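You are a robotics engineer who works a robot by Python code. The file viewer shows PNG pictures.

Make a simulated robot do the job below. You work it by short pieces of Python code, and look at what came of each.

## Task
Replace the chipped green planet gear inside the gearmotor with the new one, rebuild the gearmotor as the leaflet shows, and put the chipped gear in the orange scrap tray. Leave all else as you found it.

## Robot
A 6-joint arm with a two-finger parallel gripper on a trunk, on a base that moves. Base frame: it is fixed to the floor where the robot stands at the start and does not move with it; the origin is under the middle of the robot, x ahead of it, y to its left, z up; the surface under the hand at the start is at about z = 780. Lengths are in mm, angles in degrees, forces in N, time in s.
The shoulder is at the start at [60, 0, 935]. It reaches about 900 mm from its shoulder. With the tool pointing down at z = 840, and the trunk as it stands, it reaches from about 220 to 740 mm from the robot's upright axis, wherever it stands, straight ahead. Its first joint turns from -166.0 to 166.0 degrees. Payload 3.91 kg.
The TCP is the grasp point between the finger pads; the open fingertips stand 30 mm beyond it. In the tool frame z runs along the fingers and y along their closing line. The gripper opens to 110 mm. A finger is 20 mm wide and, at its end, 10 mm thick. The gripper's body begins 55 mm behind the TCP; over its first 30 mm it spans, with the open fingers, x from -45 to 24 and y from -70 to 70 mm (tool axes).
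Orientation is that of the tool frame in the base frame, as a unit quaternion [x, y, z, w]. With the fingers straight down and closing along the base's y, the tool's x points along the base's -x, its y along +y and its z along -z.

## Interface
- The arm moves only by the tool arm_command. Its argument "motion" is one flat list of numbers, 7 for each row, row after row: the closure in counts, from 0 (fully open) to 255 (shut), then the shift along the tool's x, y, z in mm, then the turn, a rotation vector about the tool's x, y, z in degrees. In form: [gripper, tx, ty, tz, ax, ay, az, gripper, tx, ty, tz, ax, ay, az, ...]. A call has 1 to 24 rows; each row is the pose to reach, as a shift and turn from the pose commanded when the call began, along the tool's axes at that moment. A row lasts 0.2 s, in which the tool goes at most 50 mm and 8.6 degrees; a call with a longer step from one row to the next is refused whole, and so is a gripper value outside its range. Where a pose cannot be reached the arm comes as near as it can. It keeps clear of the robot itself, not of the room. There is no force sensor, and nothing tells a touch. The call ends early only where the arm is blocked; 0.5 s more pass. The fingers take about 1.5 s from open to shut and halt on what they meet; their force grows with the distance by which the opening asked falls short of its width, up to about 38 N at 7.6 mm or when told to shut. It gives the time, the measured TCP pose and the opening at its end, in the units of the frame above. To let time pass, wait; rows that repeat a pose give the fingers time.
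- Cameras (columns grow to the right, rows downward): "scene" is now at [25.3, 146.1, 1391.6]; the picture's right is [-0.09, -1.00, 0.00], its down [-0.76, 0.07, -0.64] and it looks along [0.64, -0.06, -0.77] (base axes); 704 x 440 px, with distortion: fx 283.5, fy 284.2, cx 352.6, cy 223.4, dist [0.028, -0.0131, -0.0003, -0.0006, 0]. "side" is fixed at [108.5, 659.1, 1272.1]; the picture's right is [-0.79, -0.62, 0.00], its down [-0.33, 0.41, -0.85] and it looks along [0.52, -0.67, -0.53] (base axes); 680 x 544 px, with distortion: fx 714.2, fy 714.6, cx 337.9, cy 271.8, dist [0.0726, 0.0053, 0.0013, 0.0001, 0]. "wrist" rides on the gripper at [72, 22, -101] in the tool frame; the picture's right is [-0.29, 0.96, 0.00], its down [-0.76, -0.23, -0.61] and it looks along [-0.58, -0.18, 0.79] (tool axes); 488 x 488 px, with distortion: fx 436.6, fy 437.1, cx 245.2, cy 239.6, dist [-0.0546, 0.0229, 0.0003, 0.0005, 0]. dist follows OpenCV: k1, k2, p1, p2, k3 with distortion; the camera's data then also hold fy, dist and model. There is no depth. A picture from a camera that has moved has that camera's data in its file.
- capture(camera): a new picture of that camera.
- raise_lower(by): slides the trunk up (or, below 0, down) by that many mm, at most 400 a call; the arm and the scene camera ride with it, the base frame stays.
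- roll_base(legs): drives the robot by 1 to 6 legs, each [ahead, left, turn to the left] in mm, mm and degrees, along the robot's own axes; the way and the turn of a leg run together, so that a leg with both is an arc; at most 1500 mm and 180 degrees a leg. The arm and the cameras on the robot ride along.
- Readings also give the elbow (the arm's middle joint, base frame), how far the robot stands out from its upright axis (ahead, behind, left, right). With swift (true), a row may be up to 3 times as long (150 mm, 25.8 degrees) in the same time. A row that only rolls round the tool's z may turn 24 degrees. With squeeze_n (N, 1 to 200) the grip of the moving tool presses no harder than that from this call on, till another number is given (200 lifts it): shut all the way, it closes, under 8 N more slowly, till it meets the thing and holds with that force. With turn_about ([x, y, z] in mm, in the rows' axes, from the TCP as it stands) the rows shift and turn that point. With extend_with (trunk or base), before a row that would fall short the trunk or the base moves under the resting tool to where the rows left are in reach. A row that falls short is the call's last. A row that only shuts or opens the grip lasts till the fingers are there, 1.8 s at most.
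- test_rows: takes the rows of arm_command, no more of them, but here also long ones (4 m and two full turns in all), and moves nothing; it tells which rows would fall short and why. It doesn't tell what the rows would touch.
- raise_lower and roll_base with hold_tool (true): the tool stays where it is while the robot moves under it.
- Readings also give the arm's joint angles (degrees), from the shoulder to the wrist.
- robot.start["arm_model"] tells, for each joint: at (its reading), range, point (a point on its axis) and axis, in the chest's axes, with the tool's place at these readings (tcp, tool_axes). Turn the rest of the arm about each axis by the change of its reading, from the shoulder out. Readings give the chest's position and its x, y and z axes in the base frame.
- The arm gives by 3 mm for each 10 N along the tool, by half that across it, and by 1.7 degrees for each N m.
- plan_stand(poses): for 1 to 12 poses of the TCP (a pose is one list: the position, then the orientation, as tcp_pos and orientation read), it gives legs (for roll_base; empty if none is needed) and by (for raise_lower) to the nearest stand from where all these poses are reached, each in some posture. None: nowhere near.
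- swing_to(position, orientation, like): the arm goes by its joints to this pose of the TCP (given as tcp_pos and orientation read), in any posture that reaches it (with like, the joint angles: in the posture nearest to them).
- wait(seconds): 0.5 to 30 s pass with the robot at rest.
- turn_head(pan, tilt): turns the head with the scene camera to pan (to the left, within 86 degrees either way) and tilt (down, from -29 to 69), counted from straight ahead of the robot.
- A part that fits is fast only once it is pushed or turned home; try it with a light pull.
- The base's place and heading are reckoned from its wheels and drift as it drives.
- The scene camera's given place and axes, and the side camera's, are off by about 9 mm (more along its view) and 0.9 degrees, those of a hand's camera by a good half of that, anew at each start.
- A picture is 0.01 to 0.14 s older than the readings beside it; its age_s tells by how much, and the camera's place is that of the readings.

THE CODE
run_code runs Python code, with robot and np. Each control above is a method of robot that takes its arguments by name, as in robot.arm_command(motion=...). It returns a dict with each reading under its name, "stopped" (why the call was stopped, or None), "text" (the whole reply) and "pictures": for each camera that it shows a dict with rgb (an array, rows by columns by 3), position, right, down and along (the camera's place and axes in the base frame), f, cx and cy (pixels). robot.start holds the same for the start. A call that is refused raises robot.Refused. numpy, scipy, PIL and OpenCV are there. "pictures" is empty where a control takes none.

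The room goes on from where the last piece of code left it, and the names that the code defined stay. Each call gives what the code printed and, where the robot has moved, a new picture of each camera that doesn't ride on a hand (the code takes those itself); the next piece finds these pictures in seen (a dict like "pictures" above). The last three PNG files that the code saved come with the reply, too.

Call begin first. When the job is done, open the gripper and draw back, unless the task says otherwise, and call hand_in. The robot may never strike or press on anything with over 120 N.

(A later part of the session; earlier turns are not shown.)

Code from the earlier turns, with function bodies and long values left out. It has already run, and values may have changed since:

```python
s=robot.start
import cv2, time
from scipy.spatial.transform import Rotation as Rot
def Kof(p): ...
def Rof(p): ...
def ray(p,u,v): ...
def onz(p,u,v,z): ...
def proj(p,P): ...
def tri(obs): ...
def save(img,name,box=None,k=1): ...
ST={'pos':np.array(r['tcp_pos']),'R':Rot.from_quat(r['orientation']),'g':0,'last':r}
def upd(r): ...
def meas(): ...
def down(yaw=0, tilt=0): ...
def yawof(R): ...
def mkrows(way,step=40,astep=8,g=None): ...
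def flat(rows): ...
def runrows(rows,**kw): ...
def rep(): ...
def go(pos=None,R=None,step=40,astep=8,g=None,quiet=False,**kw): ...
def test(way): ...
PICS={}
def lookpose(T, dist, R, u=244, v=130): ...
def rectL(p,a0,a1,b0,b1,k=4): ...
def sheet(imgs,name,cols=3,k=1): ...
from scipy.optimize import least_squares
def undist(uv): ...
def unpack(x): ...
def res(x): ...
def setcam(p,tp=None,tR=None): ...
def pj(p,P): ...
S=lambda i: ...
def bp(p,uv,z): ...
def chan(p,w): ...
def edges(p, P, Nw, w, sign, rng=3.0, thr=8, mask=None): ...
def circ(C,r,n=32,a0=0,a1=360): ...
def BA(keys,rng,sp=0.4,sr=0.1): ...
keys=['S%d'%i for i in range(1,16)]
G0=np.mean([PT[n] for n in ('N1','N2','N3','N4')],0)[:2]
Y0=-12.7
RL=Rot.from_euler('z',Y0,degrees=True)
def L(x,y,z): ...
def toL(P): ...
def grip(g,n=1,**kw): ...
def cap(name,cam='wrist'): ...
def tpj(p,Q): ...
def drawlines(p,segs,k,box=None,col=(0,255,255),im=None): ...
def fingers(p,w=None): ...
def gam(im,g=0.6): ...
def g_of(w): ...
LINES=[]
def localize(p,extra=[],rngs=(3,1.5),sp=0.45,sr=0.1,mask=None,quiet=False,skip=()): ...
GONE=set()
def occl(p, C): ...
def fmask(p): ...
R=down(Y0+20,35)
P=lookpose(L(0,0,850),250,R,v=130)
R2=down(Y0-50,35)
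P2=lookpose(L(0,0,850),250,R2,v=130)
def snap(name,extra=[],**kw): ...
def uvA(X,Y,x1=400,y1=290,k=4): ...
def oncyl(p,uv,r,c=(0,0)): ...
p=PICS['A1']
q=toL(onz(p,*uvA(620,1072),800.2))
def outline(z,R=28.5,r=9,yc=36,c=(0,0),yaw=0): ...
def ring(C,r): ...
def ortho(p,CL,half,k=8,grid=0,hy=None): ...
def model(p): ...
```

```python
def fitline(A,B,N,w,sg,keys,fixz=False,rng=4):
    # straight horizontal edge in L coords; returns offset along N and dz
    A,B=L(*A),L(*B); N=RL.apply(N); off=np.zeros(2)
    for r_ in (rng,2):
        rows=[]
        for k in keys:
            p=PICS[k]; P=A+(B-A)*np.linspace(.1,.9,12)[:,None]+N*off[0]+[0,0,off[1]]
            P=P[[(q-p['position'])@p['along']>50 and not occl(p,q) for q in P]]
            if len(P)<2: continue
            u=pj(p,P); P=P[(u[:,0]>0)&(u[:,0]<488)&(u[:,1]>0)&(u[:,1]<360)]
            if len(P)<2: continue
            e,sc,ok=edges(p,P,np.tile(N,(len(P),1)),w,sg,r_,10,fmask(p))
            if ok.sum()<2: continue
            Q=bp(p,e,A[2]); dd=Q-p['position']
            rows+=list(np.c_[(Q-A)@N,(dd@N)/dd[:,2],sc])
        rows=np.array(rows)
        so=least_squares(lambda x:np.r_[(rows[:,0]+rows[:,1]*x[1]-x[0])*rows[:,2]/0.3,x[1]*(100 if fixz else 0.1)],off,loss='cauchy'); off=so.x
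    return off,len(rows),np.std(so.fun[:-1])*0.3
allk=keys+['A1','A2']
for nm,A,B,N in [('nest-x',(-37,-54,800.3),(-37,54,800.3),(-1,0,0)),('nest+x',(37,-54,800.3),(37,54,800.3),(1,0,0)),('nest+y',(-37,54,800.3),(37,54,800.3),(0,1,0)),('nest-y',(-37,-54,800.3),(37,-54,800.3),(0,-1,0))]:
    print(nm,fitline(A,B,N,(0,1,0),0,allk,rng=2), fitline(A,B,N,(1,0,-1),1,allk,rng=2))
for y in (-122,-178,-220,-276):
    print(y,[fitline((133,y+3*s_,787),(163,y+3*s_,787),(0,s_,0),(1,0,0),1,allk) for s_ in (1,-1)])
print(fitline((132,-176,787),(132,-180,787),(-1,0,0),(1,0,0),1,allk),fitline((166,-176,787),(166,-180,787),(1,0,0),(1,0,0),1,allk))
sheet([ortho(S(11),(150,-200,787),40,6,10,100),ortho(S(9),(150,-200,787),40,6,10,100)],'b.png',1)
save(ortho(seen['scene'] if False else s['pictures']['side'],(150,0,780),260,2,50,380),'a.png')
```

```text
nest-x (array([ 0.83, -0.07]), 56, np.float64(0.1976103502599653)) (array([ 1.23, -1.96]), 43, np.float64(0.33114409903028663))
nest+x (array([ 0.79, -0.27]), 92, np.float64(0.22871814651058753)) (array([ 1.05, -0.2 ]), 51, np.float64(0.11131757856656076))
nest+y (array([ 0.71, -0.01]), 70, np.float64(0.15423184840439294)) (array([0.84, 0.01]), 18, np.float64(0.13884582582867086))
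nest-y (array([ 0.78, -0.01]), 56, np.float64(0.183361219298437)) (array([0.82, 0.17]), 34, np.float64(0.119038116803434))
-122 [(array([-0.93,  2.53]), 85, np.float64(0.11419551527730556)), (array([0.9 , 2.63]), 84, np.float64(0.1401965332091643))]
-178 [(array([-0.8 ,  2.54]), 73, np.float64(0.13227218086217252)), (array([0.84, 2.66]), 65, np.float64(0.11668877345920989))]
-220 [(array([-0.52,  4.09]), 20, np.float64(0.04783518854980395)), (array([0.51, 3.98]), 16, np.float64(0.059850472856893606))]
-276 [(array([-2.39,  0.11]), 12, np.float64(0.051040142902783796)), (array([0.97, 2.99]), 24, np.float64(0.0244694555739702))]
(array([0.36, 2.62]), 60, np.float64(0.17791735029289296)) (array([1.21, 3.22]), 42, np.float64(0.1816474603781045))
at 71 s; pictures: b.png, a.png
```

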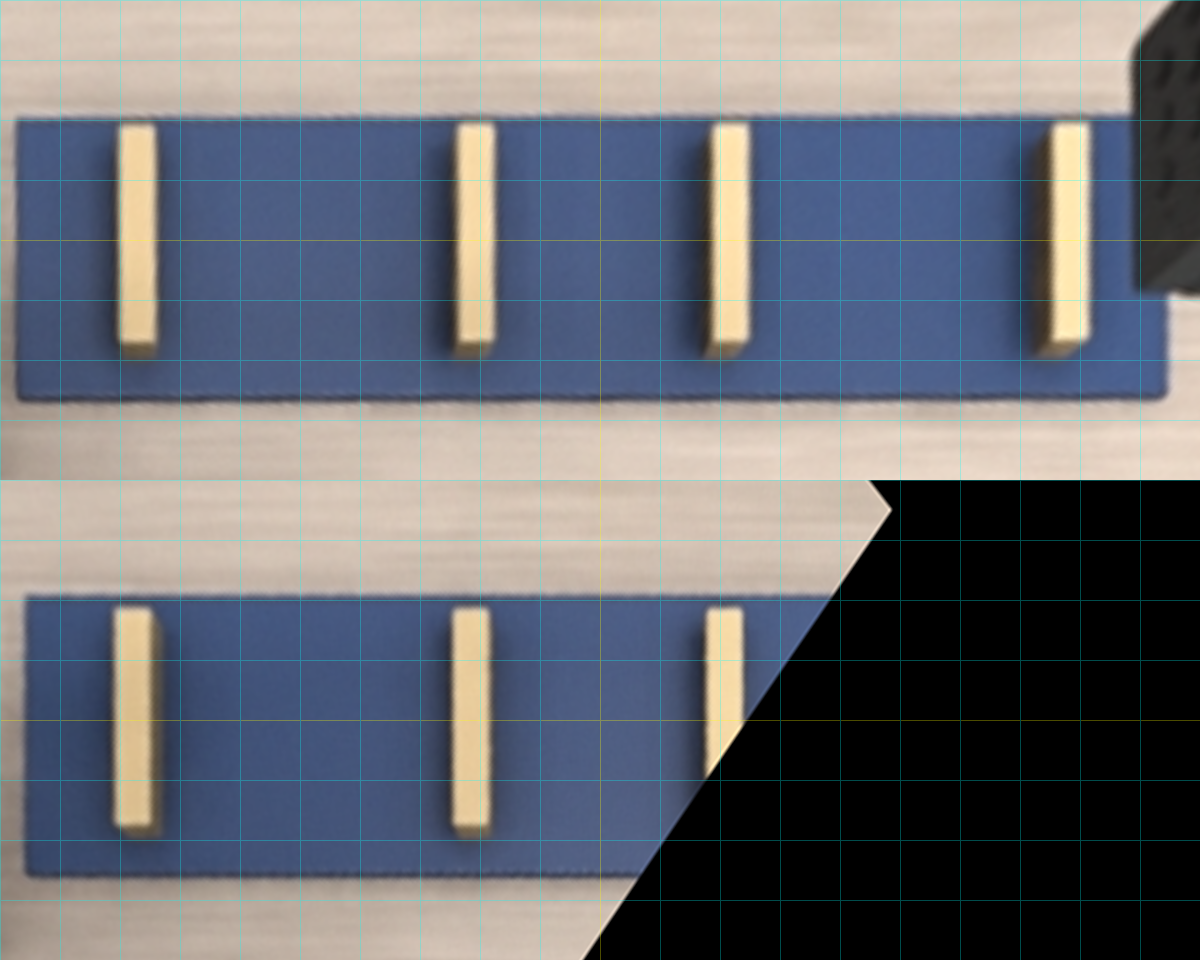

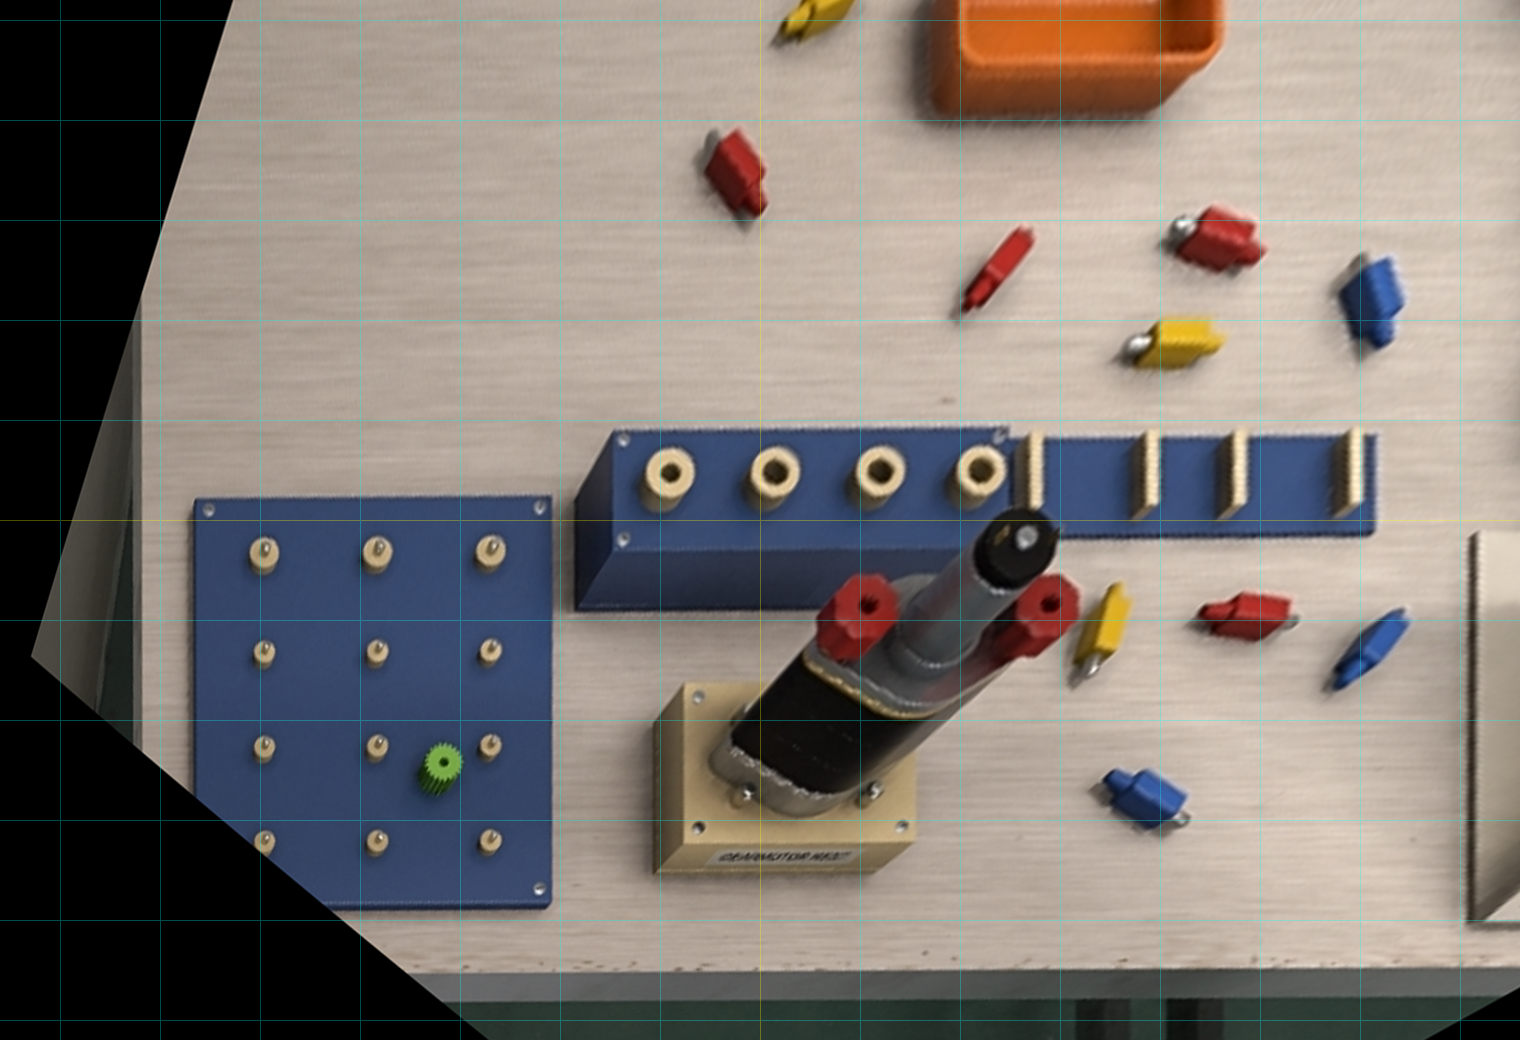

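```python
LINES.clear()
def addline(n,A,B,N,w=(0,1,0),sg=0): LINES.append((n,L(*A),L(*B),RL.apply(N),w,sg))
a,b,z=37.8,54.75,800.25
addline('n-x',(-a,-b,z),(-a,b,z),(-1,0,0));addline('n+x',(a,-b,z),(a,b,z),(1,0,0));addline('n+y',(-a,b,z),(a,b,z),(0,1,0));addline('n-y',(-a,-b,z),(a,-b,z),(0,-1,0))
for y in (-122.9,-178.8,-220.8,-276.8):
    for s_ in (1,-1): addline('r',(131.7,y+3*s_,789.7),(167.3,y+3*s_,789.7),(0,s_,0),(1,0,0),1)
    addline('r',(131.65,y-2.5,789.7),(131.65,y+2.5,789.7),(-1,0,0),(1,0,0),1);addline('r',(167.3,y-2.5,789.7),(167.3,y+2.5,789.7),(1,0,0),(1,0,0),1)
def DL(a=0,t=0): return down(Y0+a,t)
def mv(x=None,y=None,z=None,a=None,**kw):
    c=toL(ST['pos']); 
    for i,v in enumerate((x,y,z)):
        if v is not None: c[i]=v
    return go(L(*c),None if a is None else DL(a),**kw)
def rel(x=0,y=0,z=0,a=0,**kw):
    return go(ST['pos']+RL.apply([x,y,z]),Rot.from_euler('z',a,degrees=True)*ST['R'],**kw)
def show(p,name='a.png',box=(110,20,390,260),k=4,segs=[],g=1):
    im=drawlines(p,segs,k,box)[::-1,::-1]
    if g!=1: im=gam(im,g)
    if name: save(im,name)
    return im
go(L(-30,40,980),DL(-20,10),quiet=True); mv(0,0,950,0); grip(g_of(40))
p=snap('m0')
mv(z=909,step=15); p=snap('m1')
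for i in range(3):
    e=L(0,0,909)-p['etp']; go(ST['pos']+e,quiet=True); p=snap('m1')
show(p)
```

```text
t 73.4 meas [398.3 187.7 950.5] err [0.88 0.97 0.5 ] rot err [0.47 0.06 0.3 ] yaw -12.4 w 110.4
loc: tcpL [  0.33  -0.01 950.31] dL [ 0.33 -0.01  0.31] drot [ 0.01 -0.03 -0.17] sd [0.18 0.1  0.17] rms 0.34 149 B3 C3 K1 K2 N4 n-x n+y n-y r 
t 76.1 meas [398.3 188.3 909.6] err [0.88 1.57 0.6 ] rot err [ 0.14  0.22 -0.4 ] yaw -13.1 w 39.8
loc: tcpL [  0.25   0.06 909.15] dL [0.25 0.06 0.15] drot [-0.01 -0.07 -0.16] sd [0.06 0.06 0.09] rms 0.46 110 B3 C3 K2 M N4 n-x n+y n-y r 
loc: tcpL [  0.25   0.06 909.22] dL [0.5  0.12 0.38] drot [-0.01 -0.08 -0.16] sd [0.06 0.06 0.09] rms 0.47 109 B3 C3 K2 M N4 n-x n+y n-y r 
loc: tcpL [ -0.38  -0.34 908.75] dL [ 0.12 -0.22  0.13] drot [ 0.01 -0.07 -0.16] sd [0.06 0.06 0.09] rms 0.45 105 B3 C3 K2 M N4 n-x n+y n-y r 
loc: tcpL [ -0.34  -0.3  908.75] dL [-0.22 -0.52 -0.12] drot [ 0.   -0.06 -0.17] sd [0.06 0.06 0.09] rms 0.46 104 B3 C3 K2 M N4 n-x n+y n-y r
at 79 s; pictures: scene, side, a.png
```

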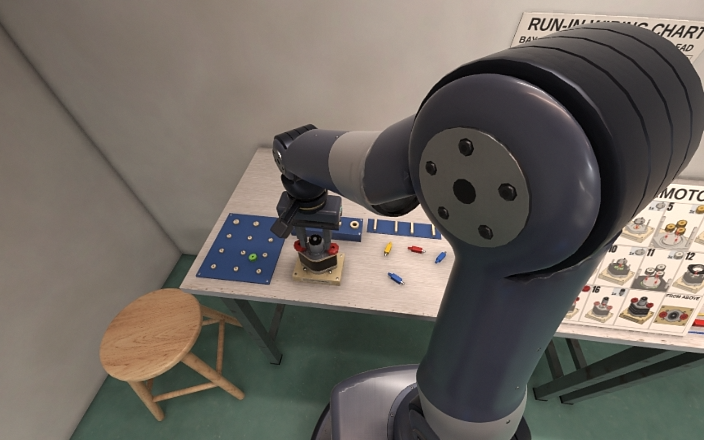

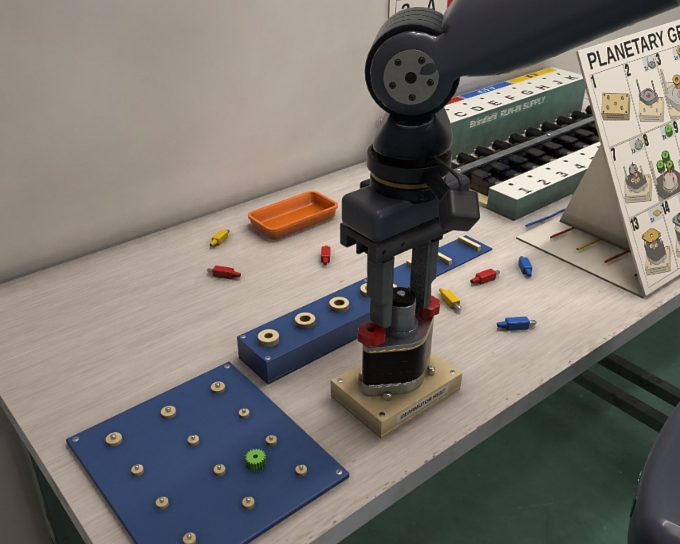

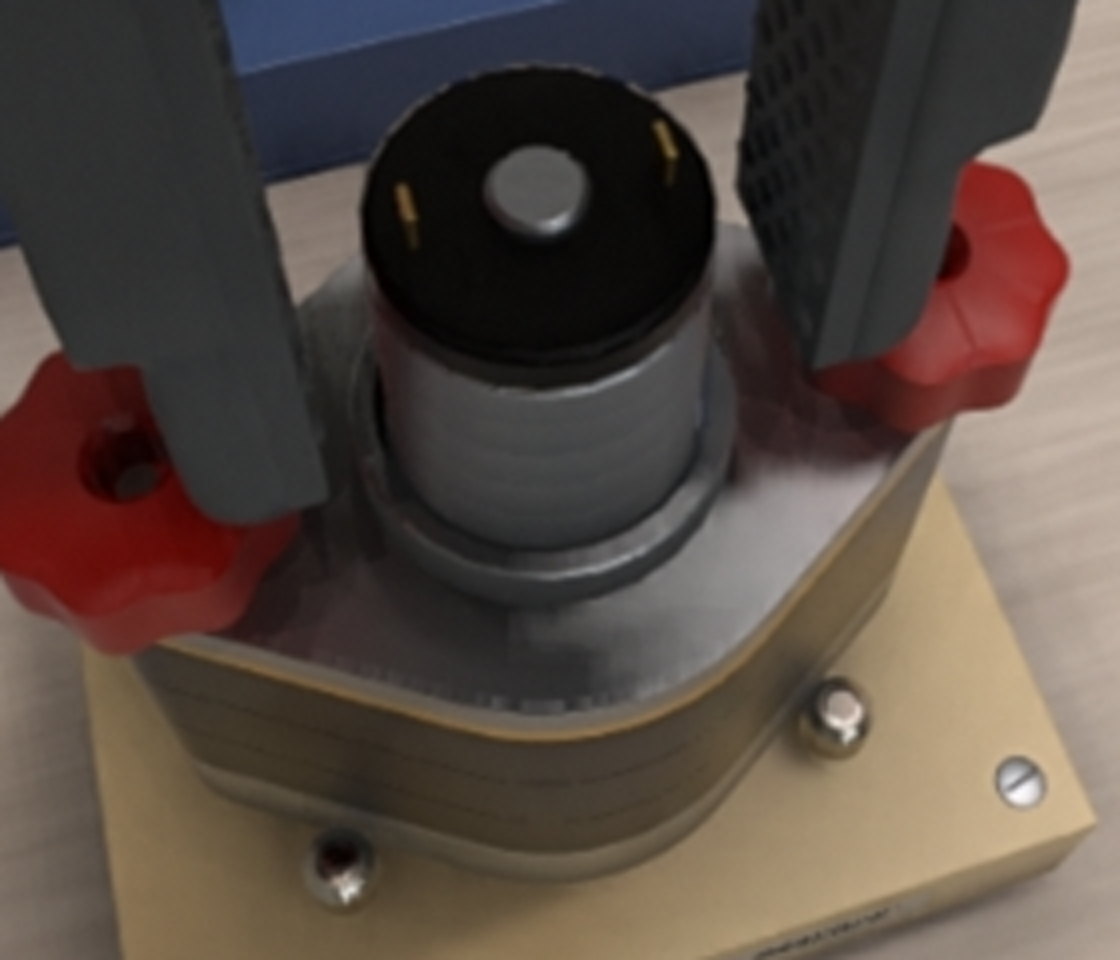

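```python
def tp(name='t',**kw):
    p=snap(name,quiet=True,**kw); return toL(p['etp'])
base=np.array([0,0,912.])
print('steps x')
for i in list(range(0,8))+list(range(8,-1,-1)):
    go(L(*(base+[0.15*i,0,0])),quiet=True); print(round(0.15*i,2),tp()-base)
print('with approach from 4 above')
for dx,dy in [(0,0),(0,0),(0.2,0),(0.4,0),(0.6,0),(0,0.2),(0,0.4),(0,0.6),(0,0)]:
    t_=base+[dx,dy,0]
    runrows(mkrows([(L(*(t_+[0,0,4])),ST['R']),(L(*(t_+[0,0,4])),ST['R']),(L(*t_),ST['R'])])); print(dx,dy,tp()-base)
```

```text
steps x
0.0 [ 0.12  0.17 -0.13]
0.15 [ 0.13  0.16 -0.13]
0.3 [ 0.15  0.14 -0.15]
0.45 [ 0.47  0.01 -0.57]
0.6 [ 0.48 -0.02 -0.58]
0.75 [ 0.48  0.02 -0.58]
0.9 [ 0.8  -0.21 -0.1 ]
1.05 [ 0.79 -0.18 -0.16]
1.2 [ 0.82 -0.2  -0.13]
1.05 [ 0.8  -0.21 -0.16]
0.9 [ 0.78 -0.18 -0.13]
0.75 [ 0.78 -0.21 -0.12]
0.6 [ 0.78 -0.22 -0.1 ]
0.45 [ 0.78 -0.22 -0.09]
0.3 [ 0.56  0.01 -0.16]
0.15 [ 0.33  0.3  -0.09]
0.0 [ 0.3   0.31 -0.1 ]
with approach from 4 above
0 0 [-0.1  -0.32  0.06]
0 0 [0.38 0.03 0.2 ]
0.2 0 [ 0.47 -0.17 -0.12]
0.4 0 [-0.06  0.19  0.12]
0.6 0 [0.73 0.47 0.04]
0 0.2 [ 0.31 -0.16  0.28]
0 0.4 [ 0.29 -0.08  0.02]
0 0.6 [-0.3   0.45  0.13]
0 0 [ 0.03  0.47 -0.35]
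at 107 s; pictures: scene, side
```

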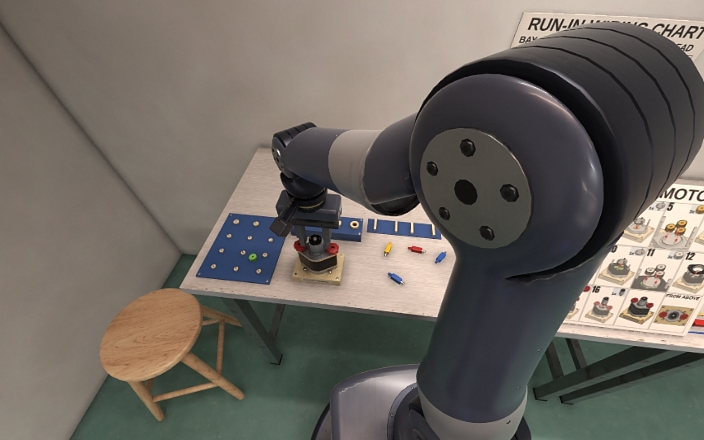

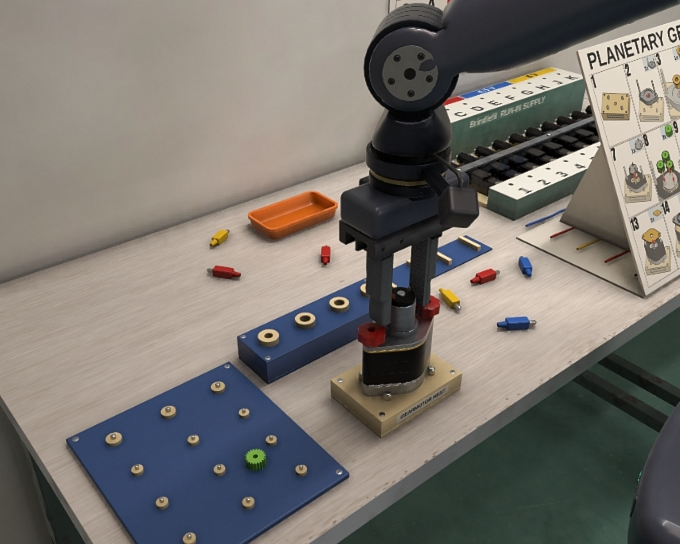

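```python
mv(-0.1,0,909,0); p=snap('m1')
print(grip(255,squeeze_n=25)); GONE.add('M'); p=snap('m2')
rel(z=4,step=1); p=snap('m3')
sheet([show(PICS[k],None,k=3) for k in ('m2','m3')],'a.png',2)
```

```text
t 107.2 meas [397.4 186.8 910.9] err [0.08 0.04 1.9 ] rot err [ 0.13  0.1  -0.27] yaw -13.0 w 39.8
loc: tcpL [ -0.15  -0.02 909.05] dL [-0.05 -0.02  0.05] drot [ 0.01 -0.08 -0.16] sd [0.06 0.06 0.09] rms 0.43 106 B3 C3 K2 M N4 n-x n+y n-y r 
27.3
loc: tcpL [ -0.14   0.01 908.47] dL [-0.04  0.01 -0.53] drot [-0.09  0.14 -0.17] sd [0.12 0.1  0.14] rms 0.40 139 B3 C1 C3 K2 N4 n-x n+y n-y r 
t 109.9 meas [398.5 187.4 910.8] err [ 1.18  0.64 -2.2 ] rot err [ 0.16  0.44 -0.27] yaw -13.0 w 27.0
loc: tcpL [  0.31  -0.18 910.66] dL [ 0.41 -0.18 -2.34] drot [ 0.05  0.21 -0.16] sd [0.14 0.1  0.15] rms 0.34 101 C3 N4 n-x n+y n-y r
at 110 s; pictures: scene, side, a.png
```

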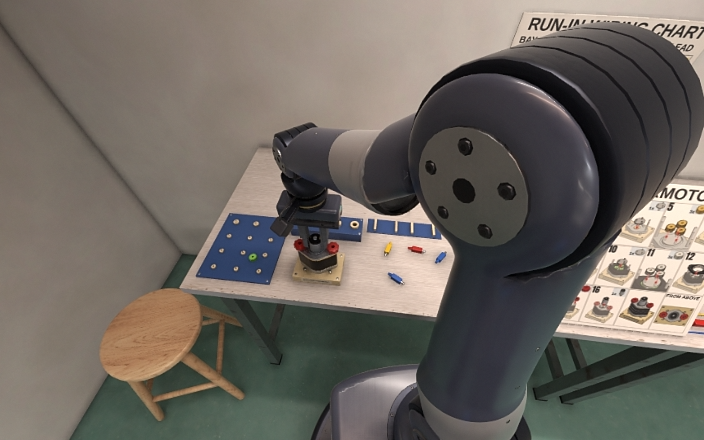

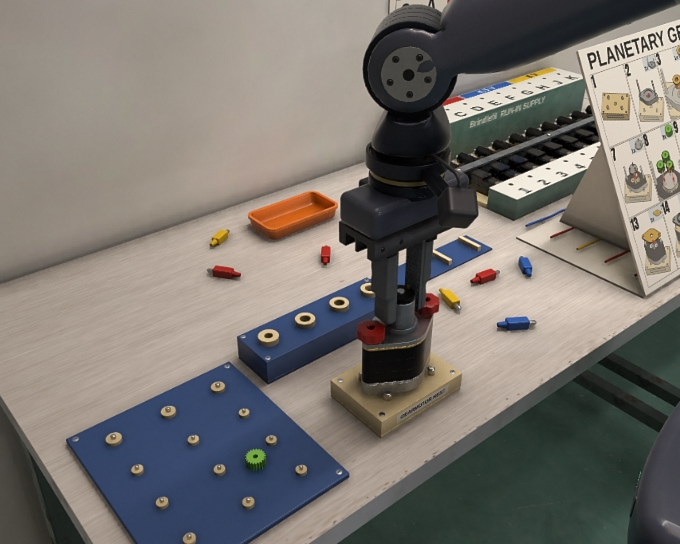

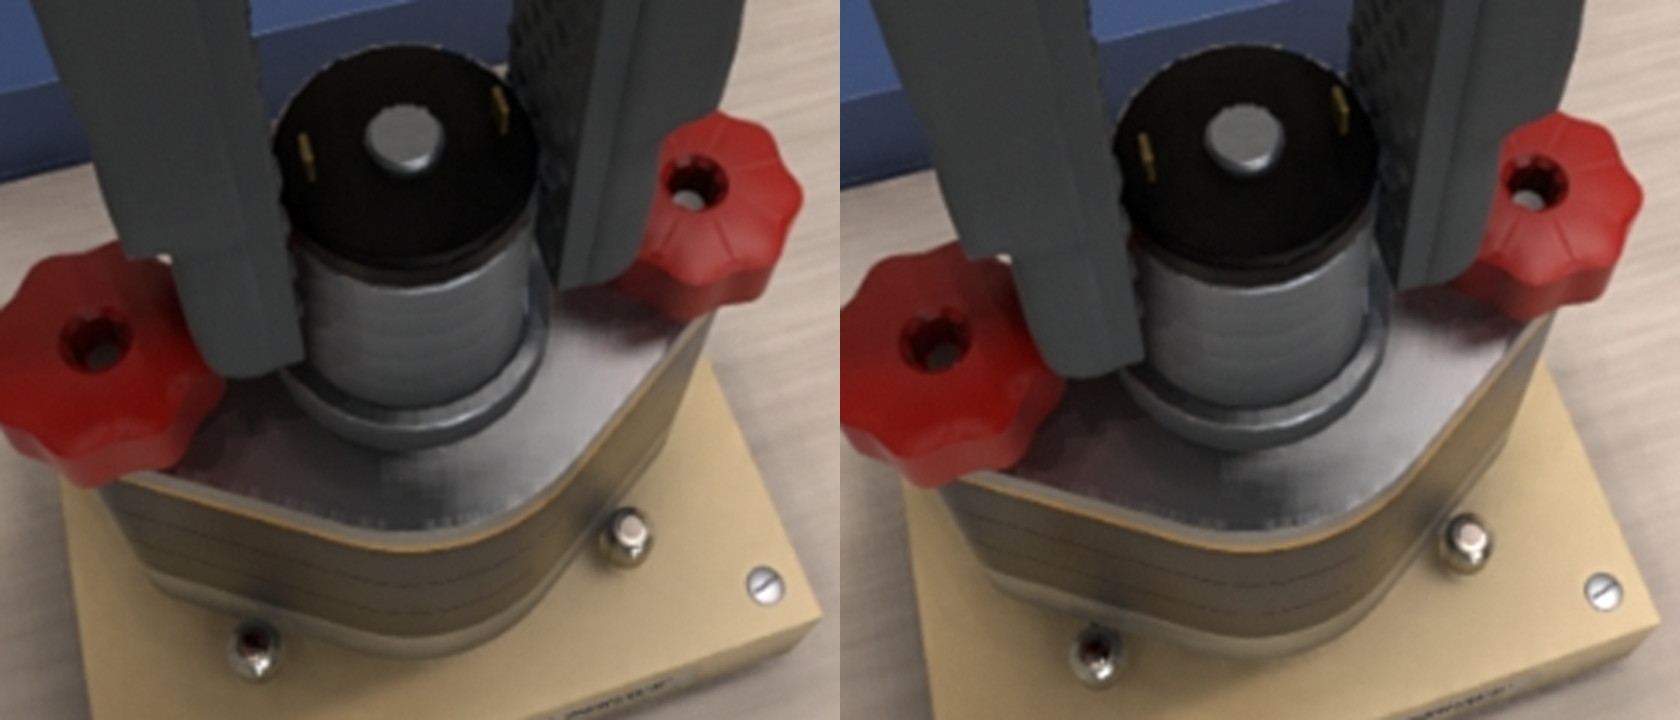

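```python
rel(z=-4,step=1); p=snap('m4')
a=rectL(PICS['La'],195,285,10,85,10); b=rectL(PICS['Lb'],130,270,10,85,10); c=rectL(PICS['Ld'],60,140,10,85,10)
save(np.hstack([a,c]),'a.png'); save(b,'b.png')
```

```text
t 111.4 meas [397.7 187.5 908.7] err [ 0.38  0.74 -0.3 ] rot err [-0.09  0.24 -0.16] yaw -12.9 w 27.0
loc: tcpL [ -0.05   0.02 908.59] dL [ 0.05  0.02 -0.41] drot [-0.04  0.04 -0.18] sd [0.12 0.09 0.14] rms 0.39 141 B3 C1 C3 K2 N4 n-x n+y n-y r
at 112 s; pictures: scene, side, a.png, b.png
```

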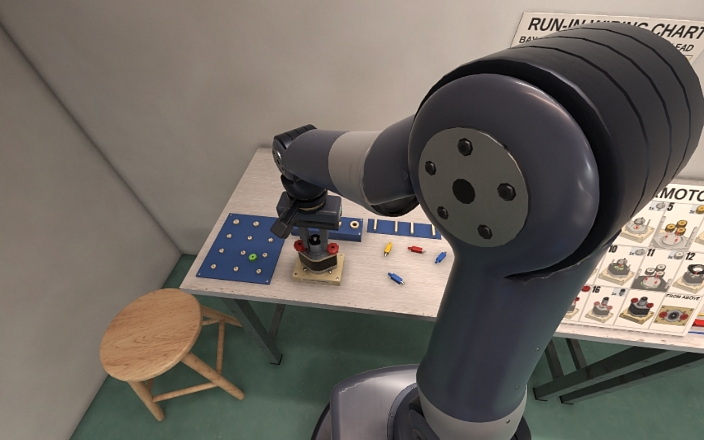

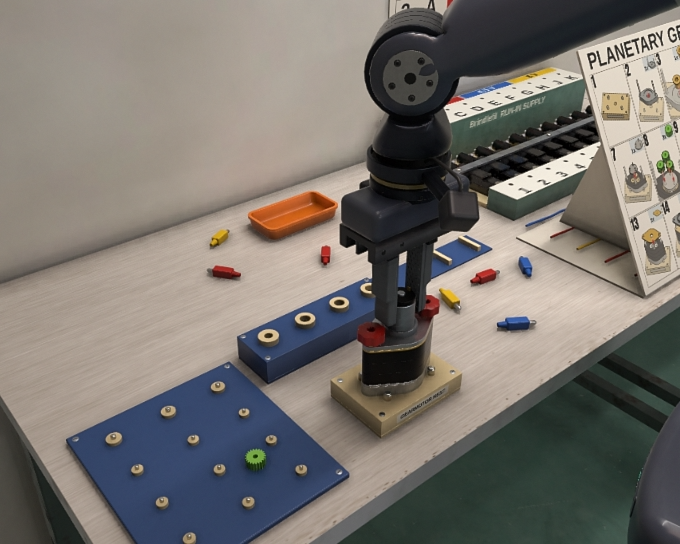

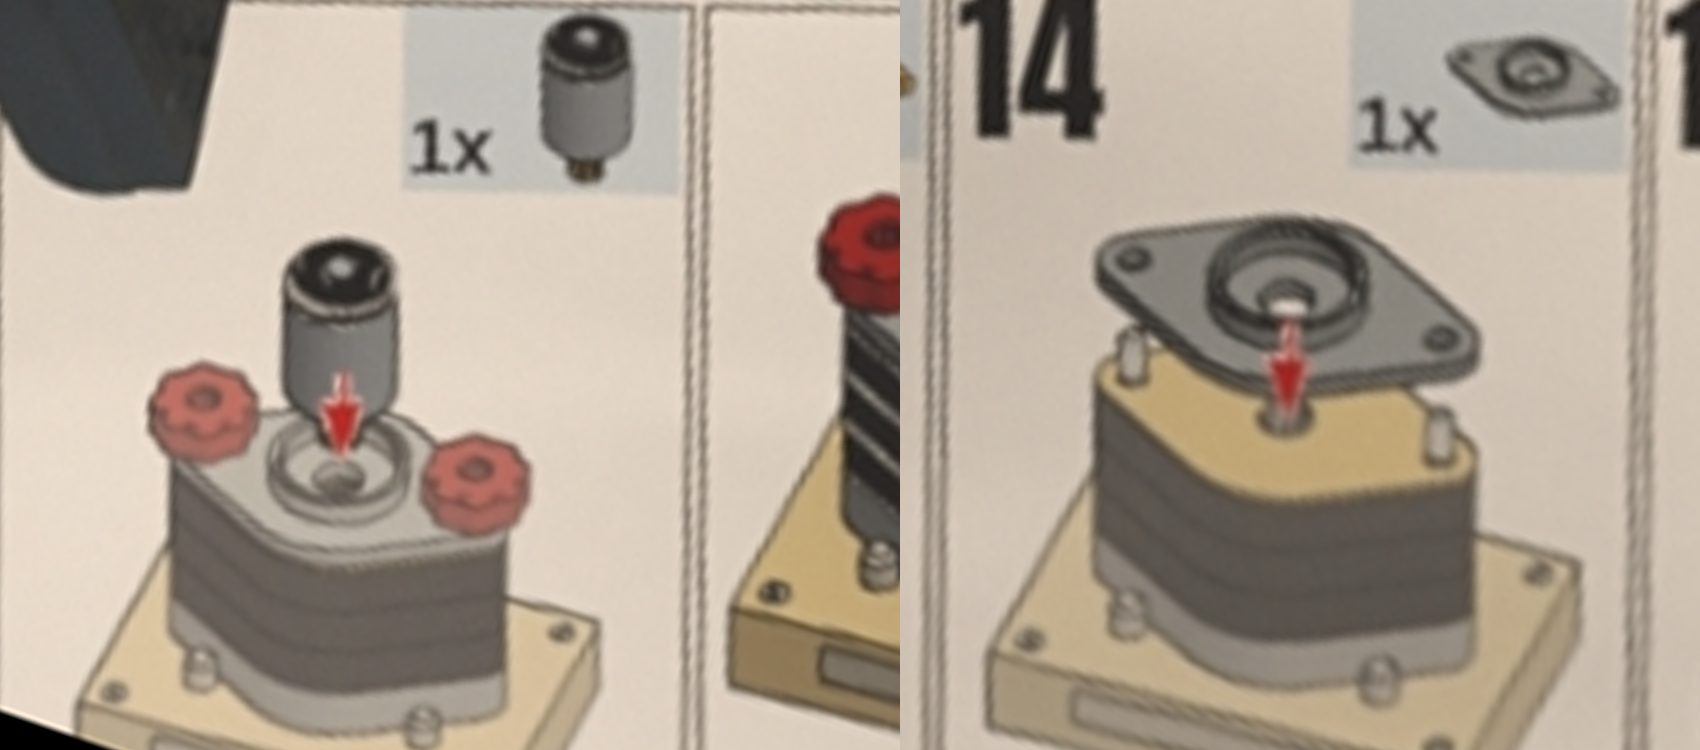

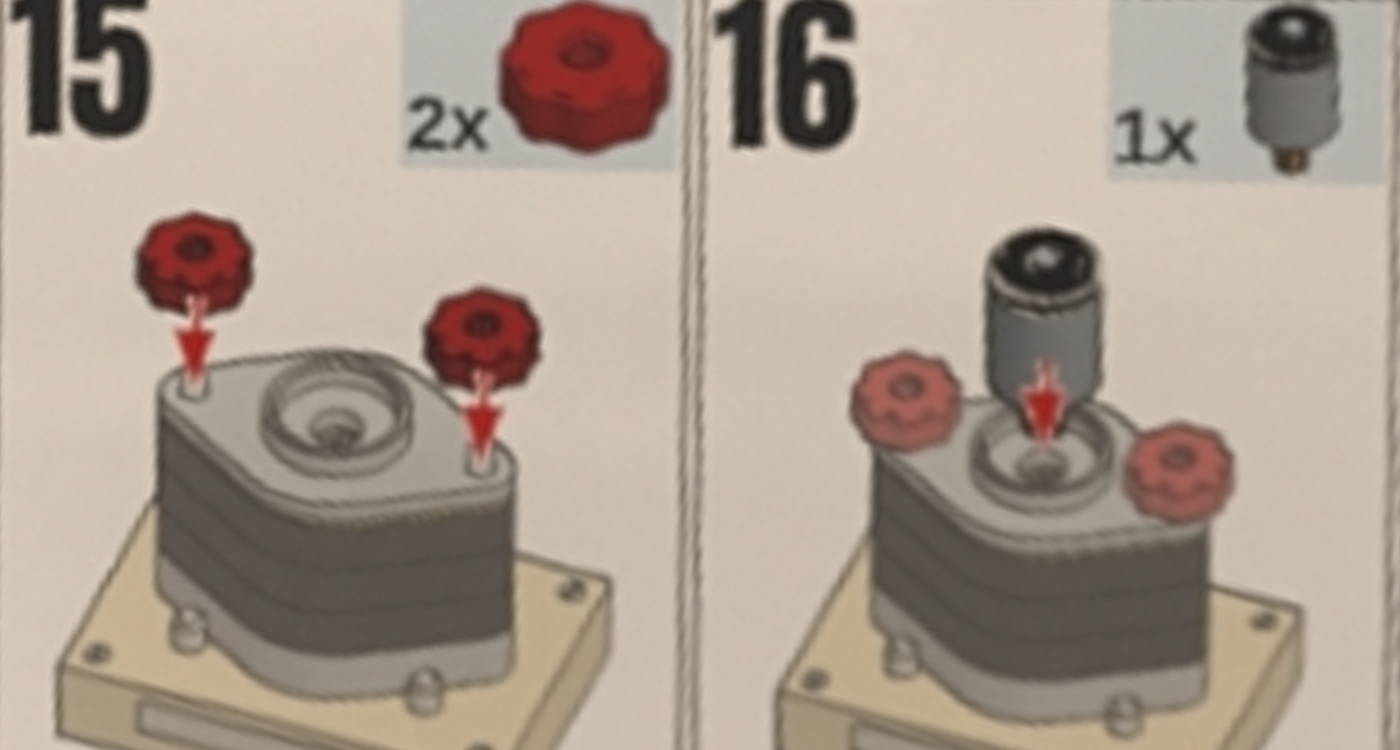

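```python
rel(a=6,astep=2); p=snap('m5')
rel(a=9,astep=3); p=snap('m6')
sheet([gam(ortho(PICS[k],(0,0,z),50,6,10)) for z in (901,860.4) for k in ('m4','m5','m6')],'a.png',3)
```

```text
t 112.8 meas [397.3 187.4 908.7] err [-0.02  0.64 -0.3 ] rot err [-0.24 -0.22 -0.52] yaw -7.2 w 27.1
loc: tcpL [ -0.08  -0.09 908.89] dL [ 0.02 -0.09 -0.11] drot [-0.14 -0.07 -0.15] sd [0.12 0.08 0.15] rms 0.36 133 B3 C3 K2 N4 n-x n+y n-y r 
t 114.2 meas [397.9 187.4 908.7] err [ 0.58  0.64 -0.3 ] rot err [ 0.   -0.11 -0.35] yaw 1.9 w 26.8
loc: tcpL [  0.33   0.08 908.78] dL [ 0.43  0.08 -0.22] drot [-0.03 -0.13 -0.12] sd [0.09 0.08 0.13] rms 0.38 142 K2 K4 N2 N4 P02 n-x n+y n-y r
at 115 s; pictures: scene, side, a.png
```

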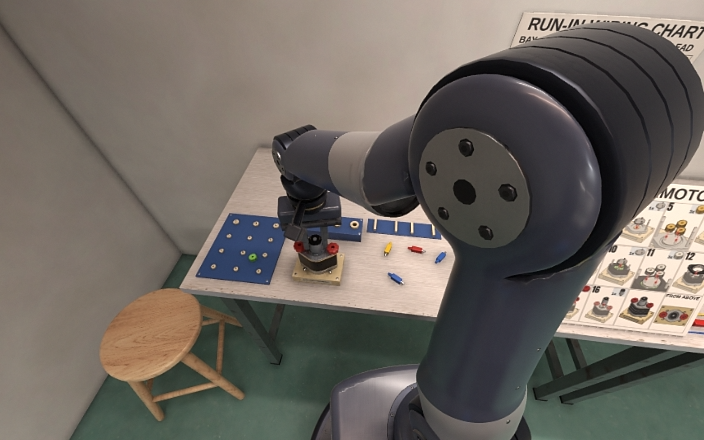

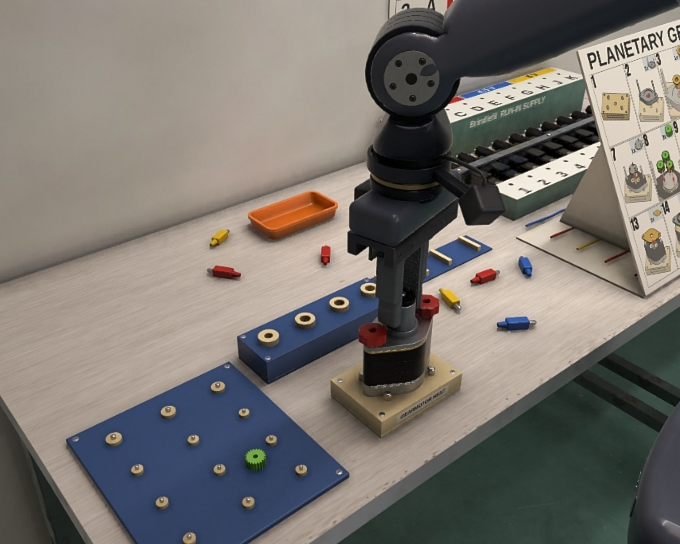

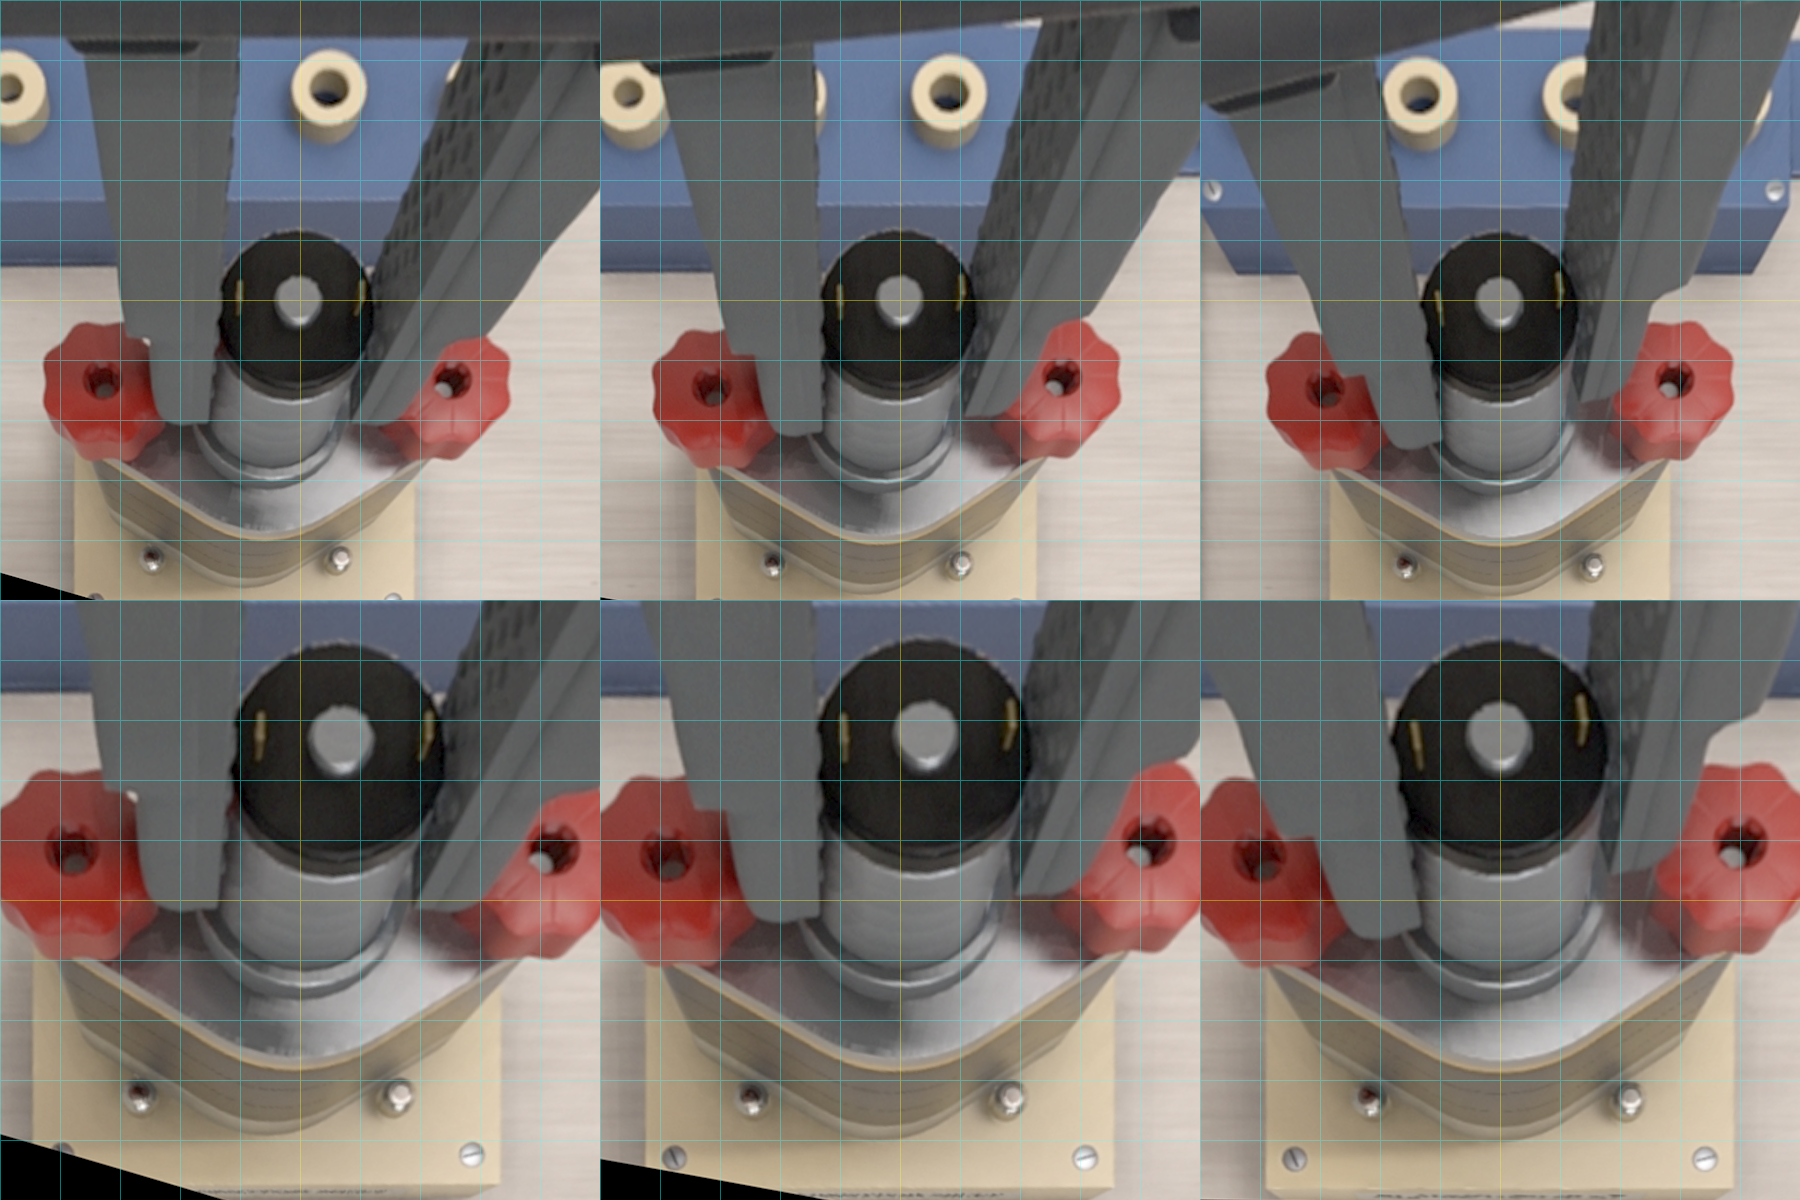

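```python
print(grip(255,squeeze_n=38))
rel(z=1.2); p=snap('m6b')
ks=[]
for i in range(3):
    rel(a=15,astep=5); p=snap('m7%d'%i); ks.append('m7%d'%i)
sheet([gam(ortho(PICS[k],(0,0,z),50,6,10)) for z in (901,860.4) for k in ks],'a.png',3)
```

```text
26.6
t 115.6 meas [397.8 187.4 908.7] err [ 0.48  0.64 -1.5 ] rot err [ 0.   -0.23 -0.24] yaw 2.1 w 26.6
loc: tcpL [  0.25  -0.05 908.95] dL [ 0.35 -0.05 -1.25] drot [-0.   -0.17 -0.19] sd [0.1  0.09 0.13] rms 0.39 141 K2 K4 N2 N4 P02 n-x n+y n-y r 
t 117.1 meas [397.6 187.4 908.9] err [ 0.28  0.64 -1.3 ] rot err [ 0.03 -0.23 -1.09] yaw 16.2 w 26.6
loc: tcpL [  0.21  -0.02 909.05] dL [ 0.31 -0.02 -1.15] drot [-0.   -0.16 -0.36] sd [0.11 0.09 0.1 ] rms 0.40 215 C2 C4 K3 K4 N2 P12 P22 n-x n+y n-y r 
t 118.5 meas [397.6 187.4 909.1] err [ 0.28  0.64 -1.1 ] rot err [-0.  -0.  -0.5] yaw 31.8 w 26.7
loc: tcpL [  0.28  -0.12 909.08] dL [ 0.38 -0.12 -1.12] drot [ 0.04  0.03 -0.17] sd [0.14 0.11 0.1 ] rms 0.40 141 C4 G K3 K4 N2 P22 n-x n+y n-y 
t 120.0 meas [398.6 186.5 909.4] err [ 1.28 -0.26 -0.8 ] rot err [-0.05  0.1  -0.63] yaw 46.7 w 26.6
loc: tcpL [  0.37  -0.2  909.12] dL [ 0.47 -0.2  -1.08] drot [ 0.03  0.11 -0.31] sd [0.15 0.11 0.1 ] rms 0.42 144 B4 C3 G K2 N2 P32 n-x n+y n-y
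at 120 s; pictures: scene, side, a.png
```

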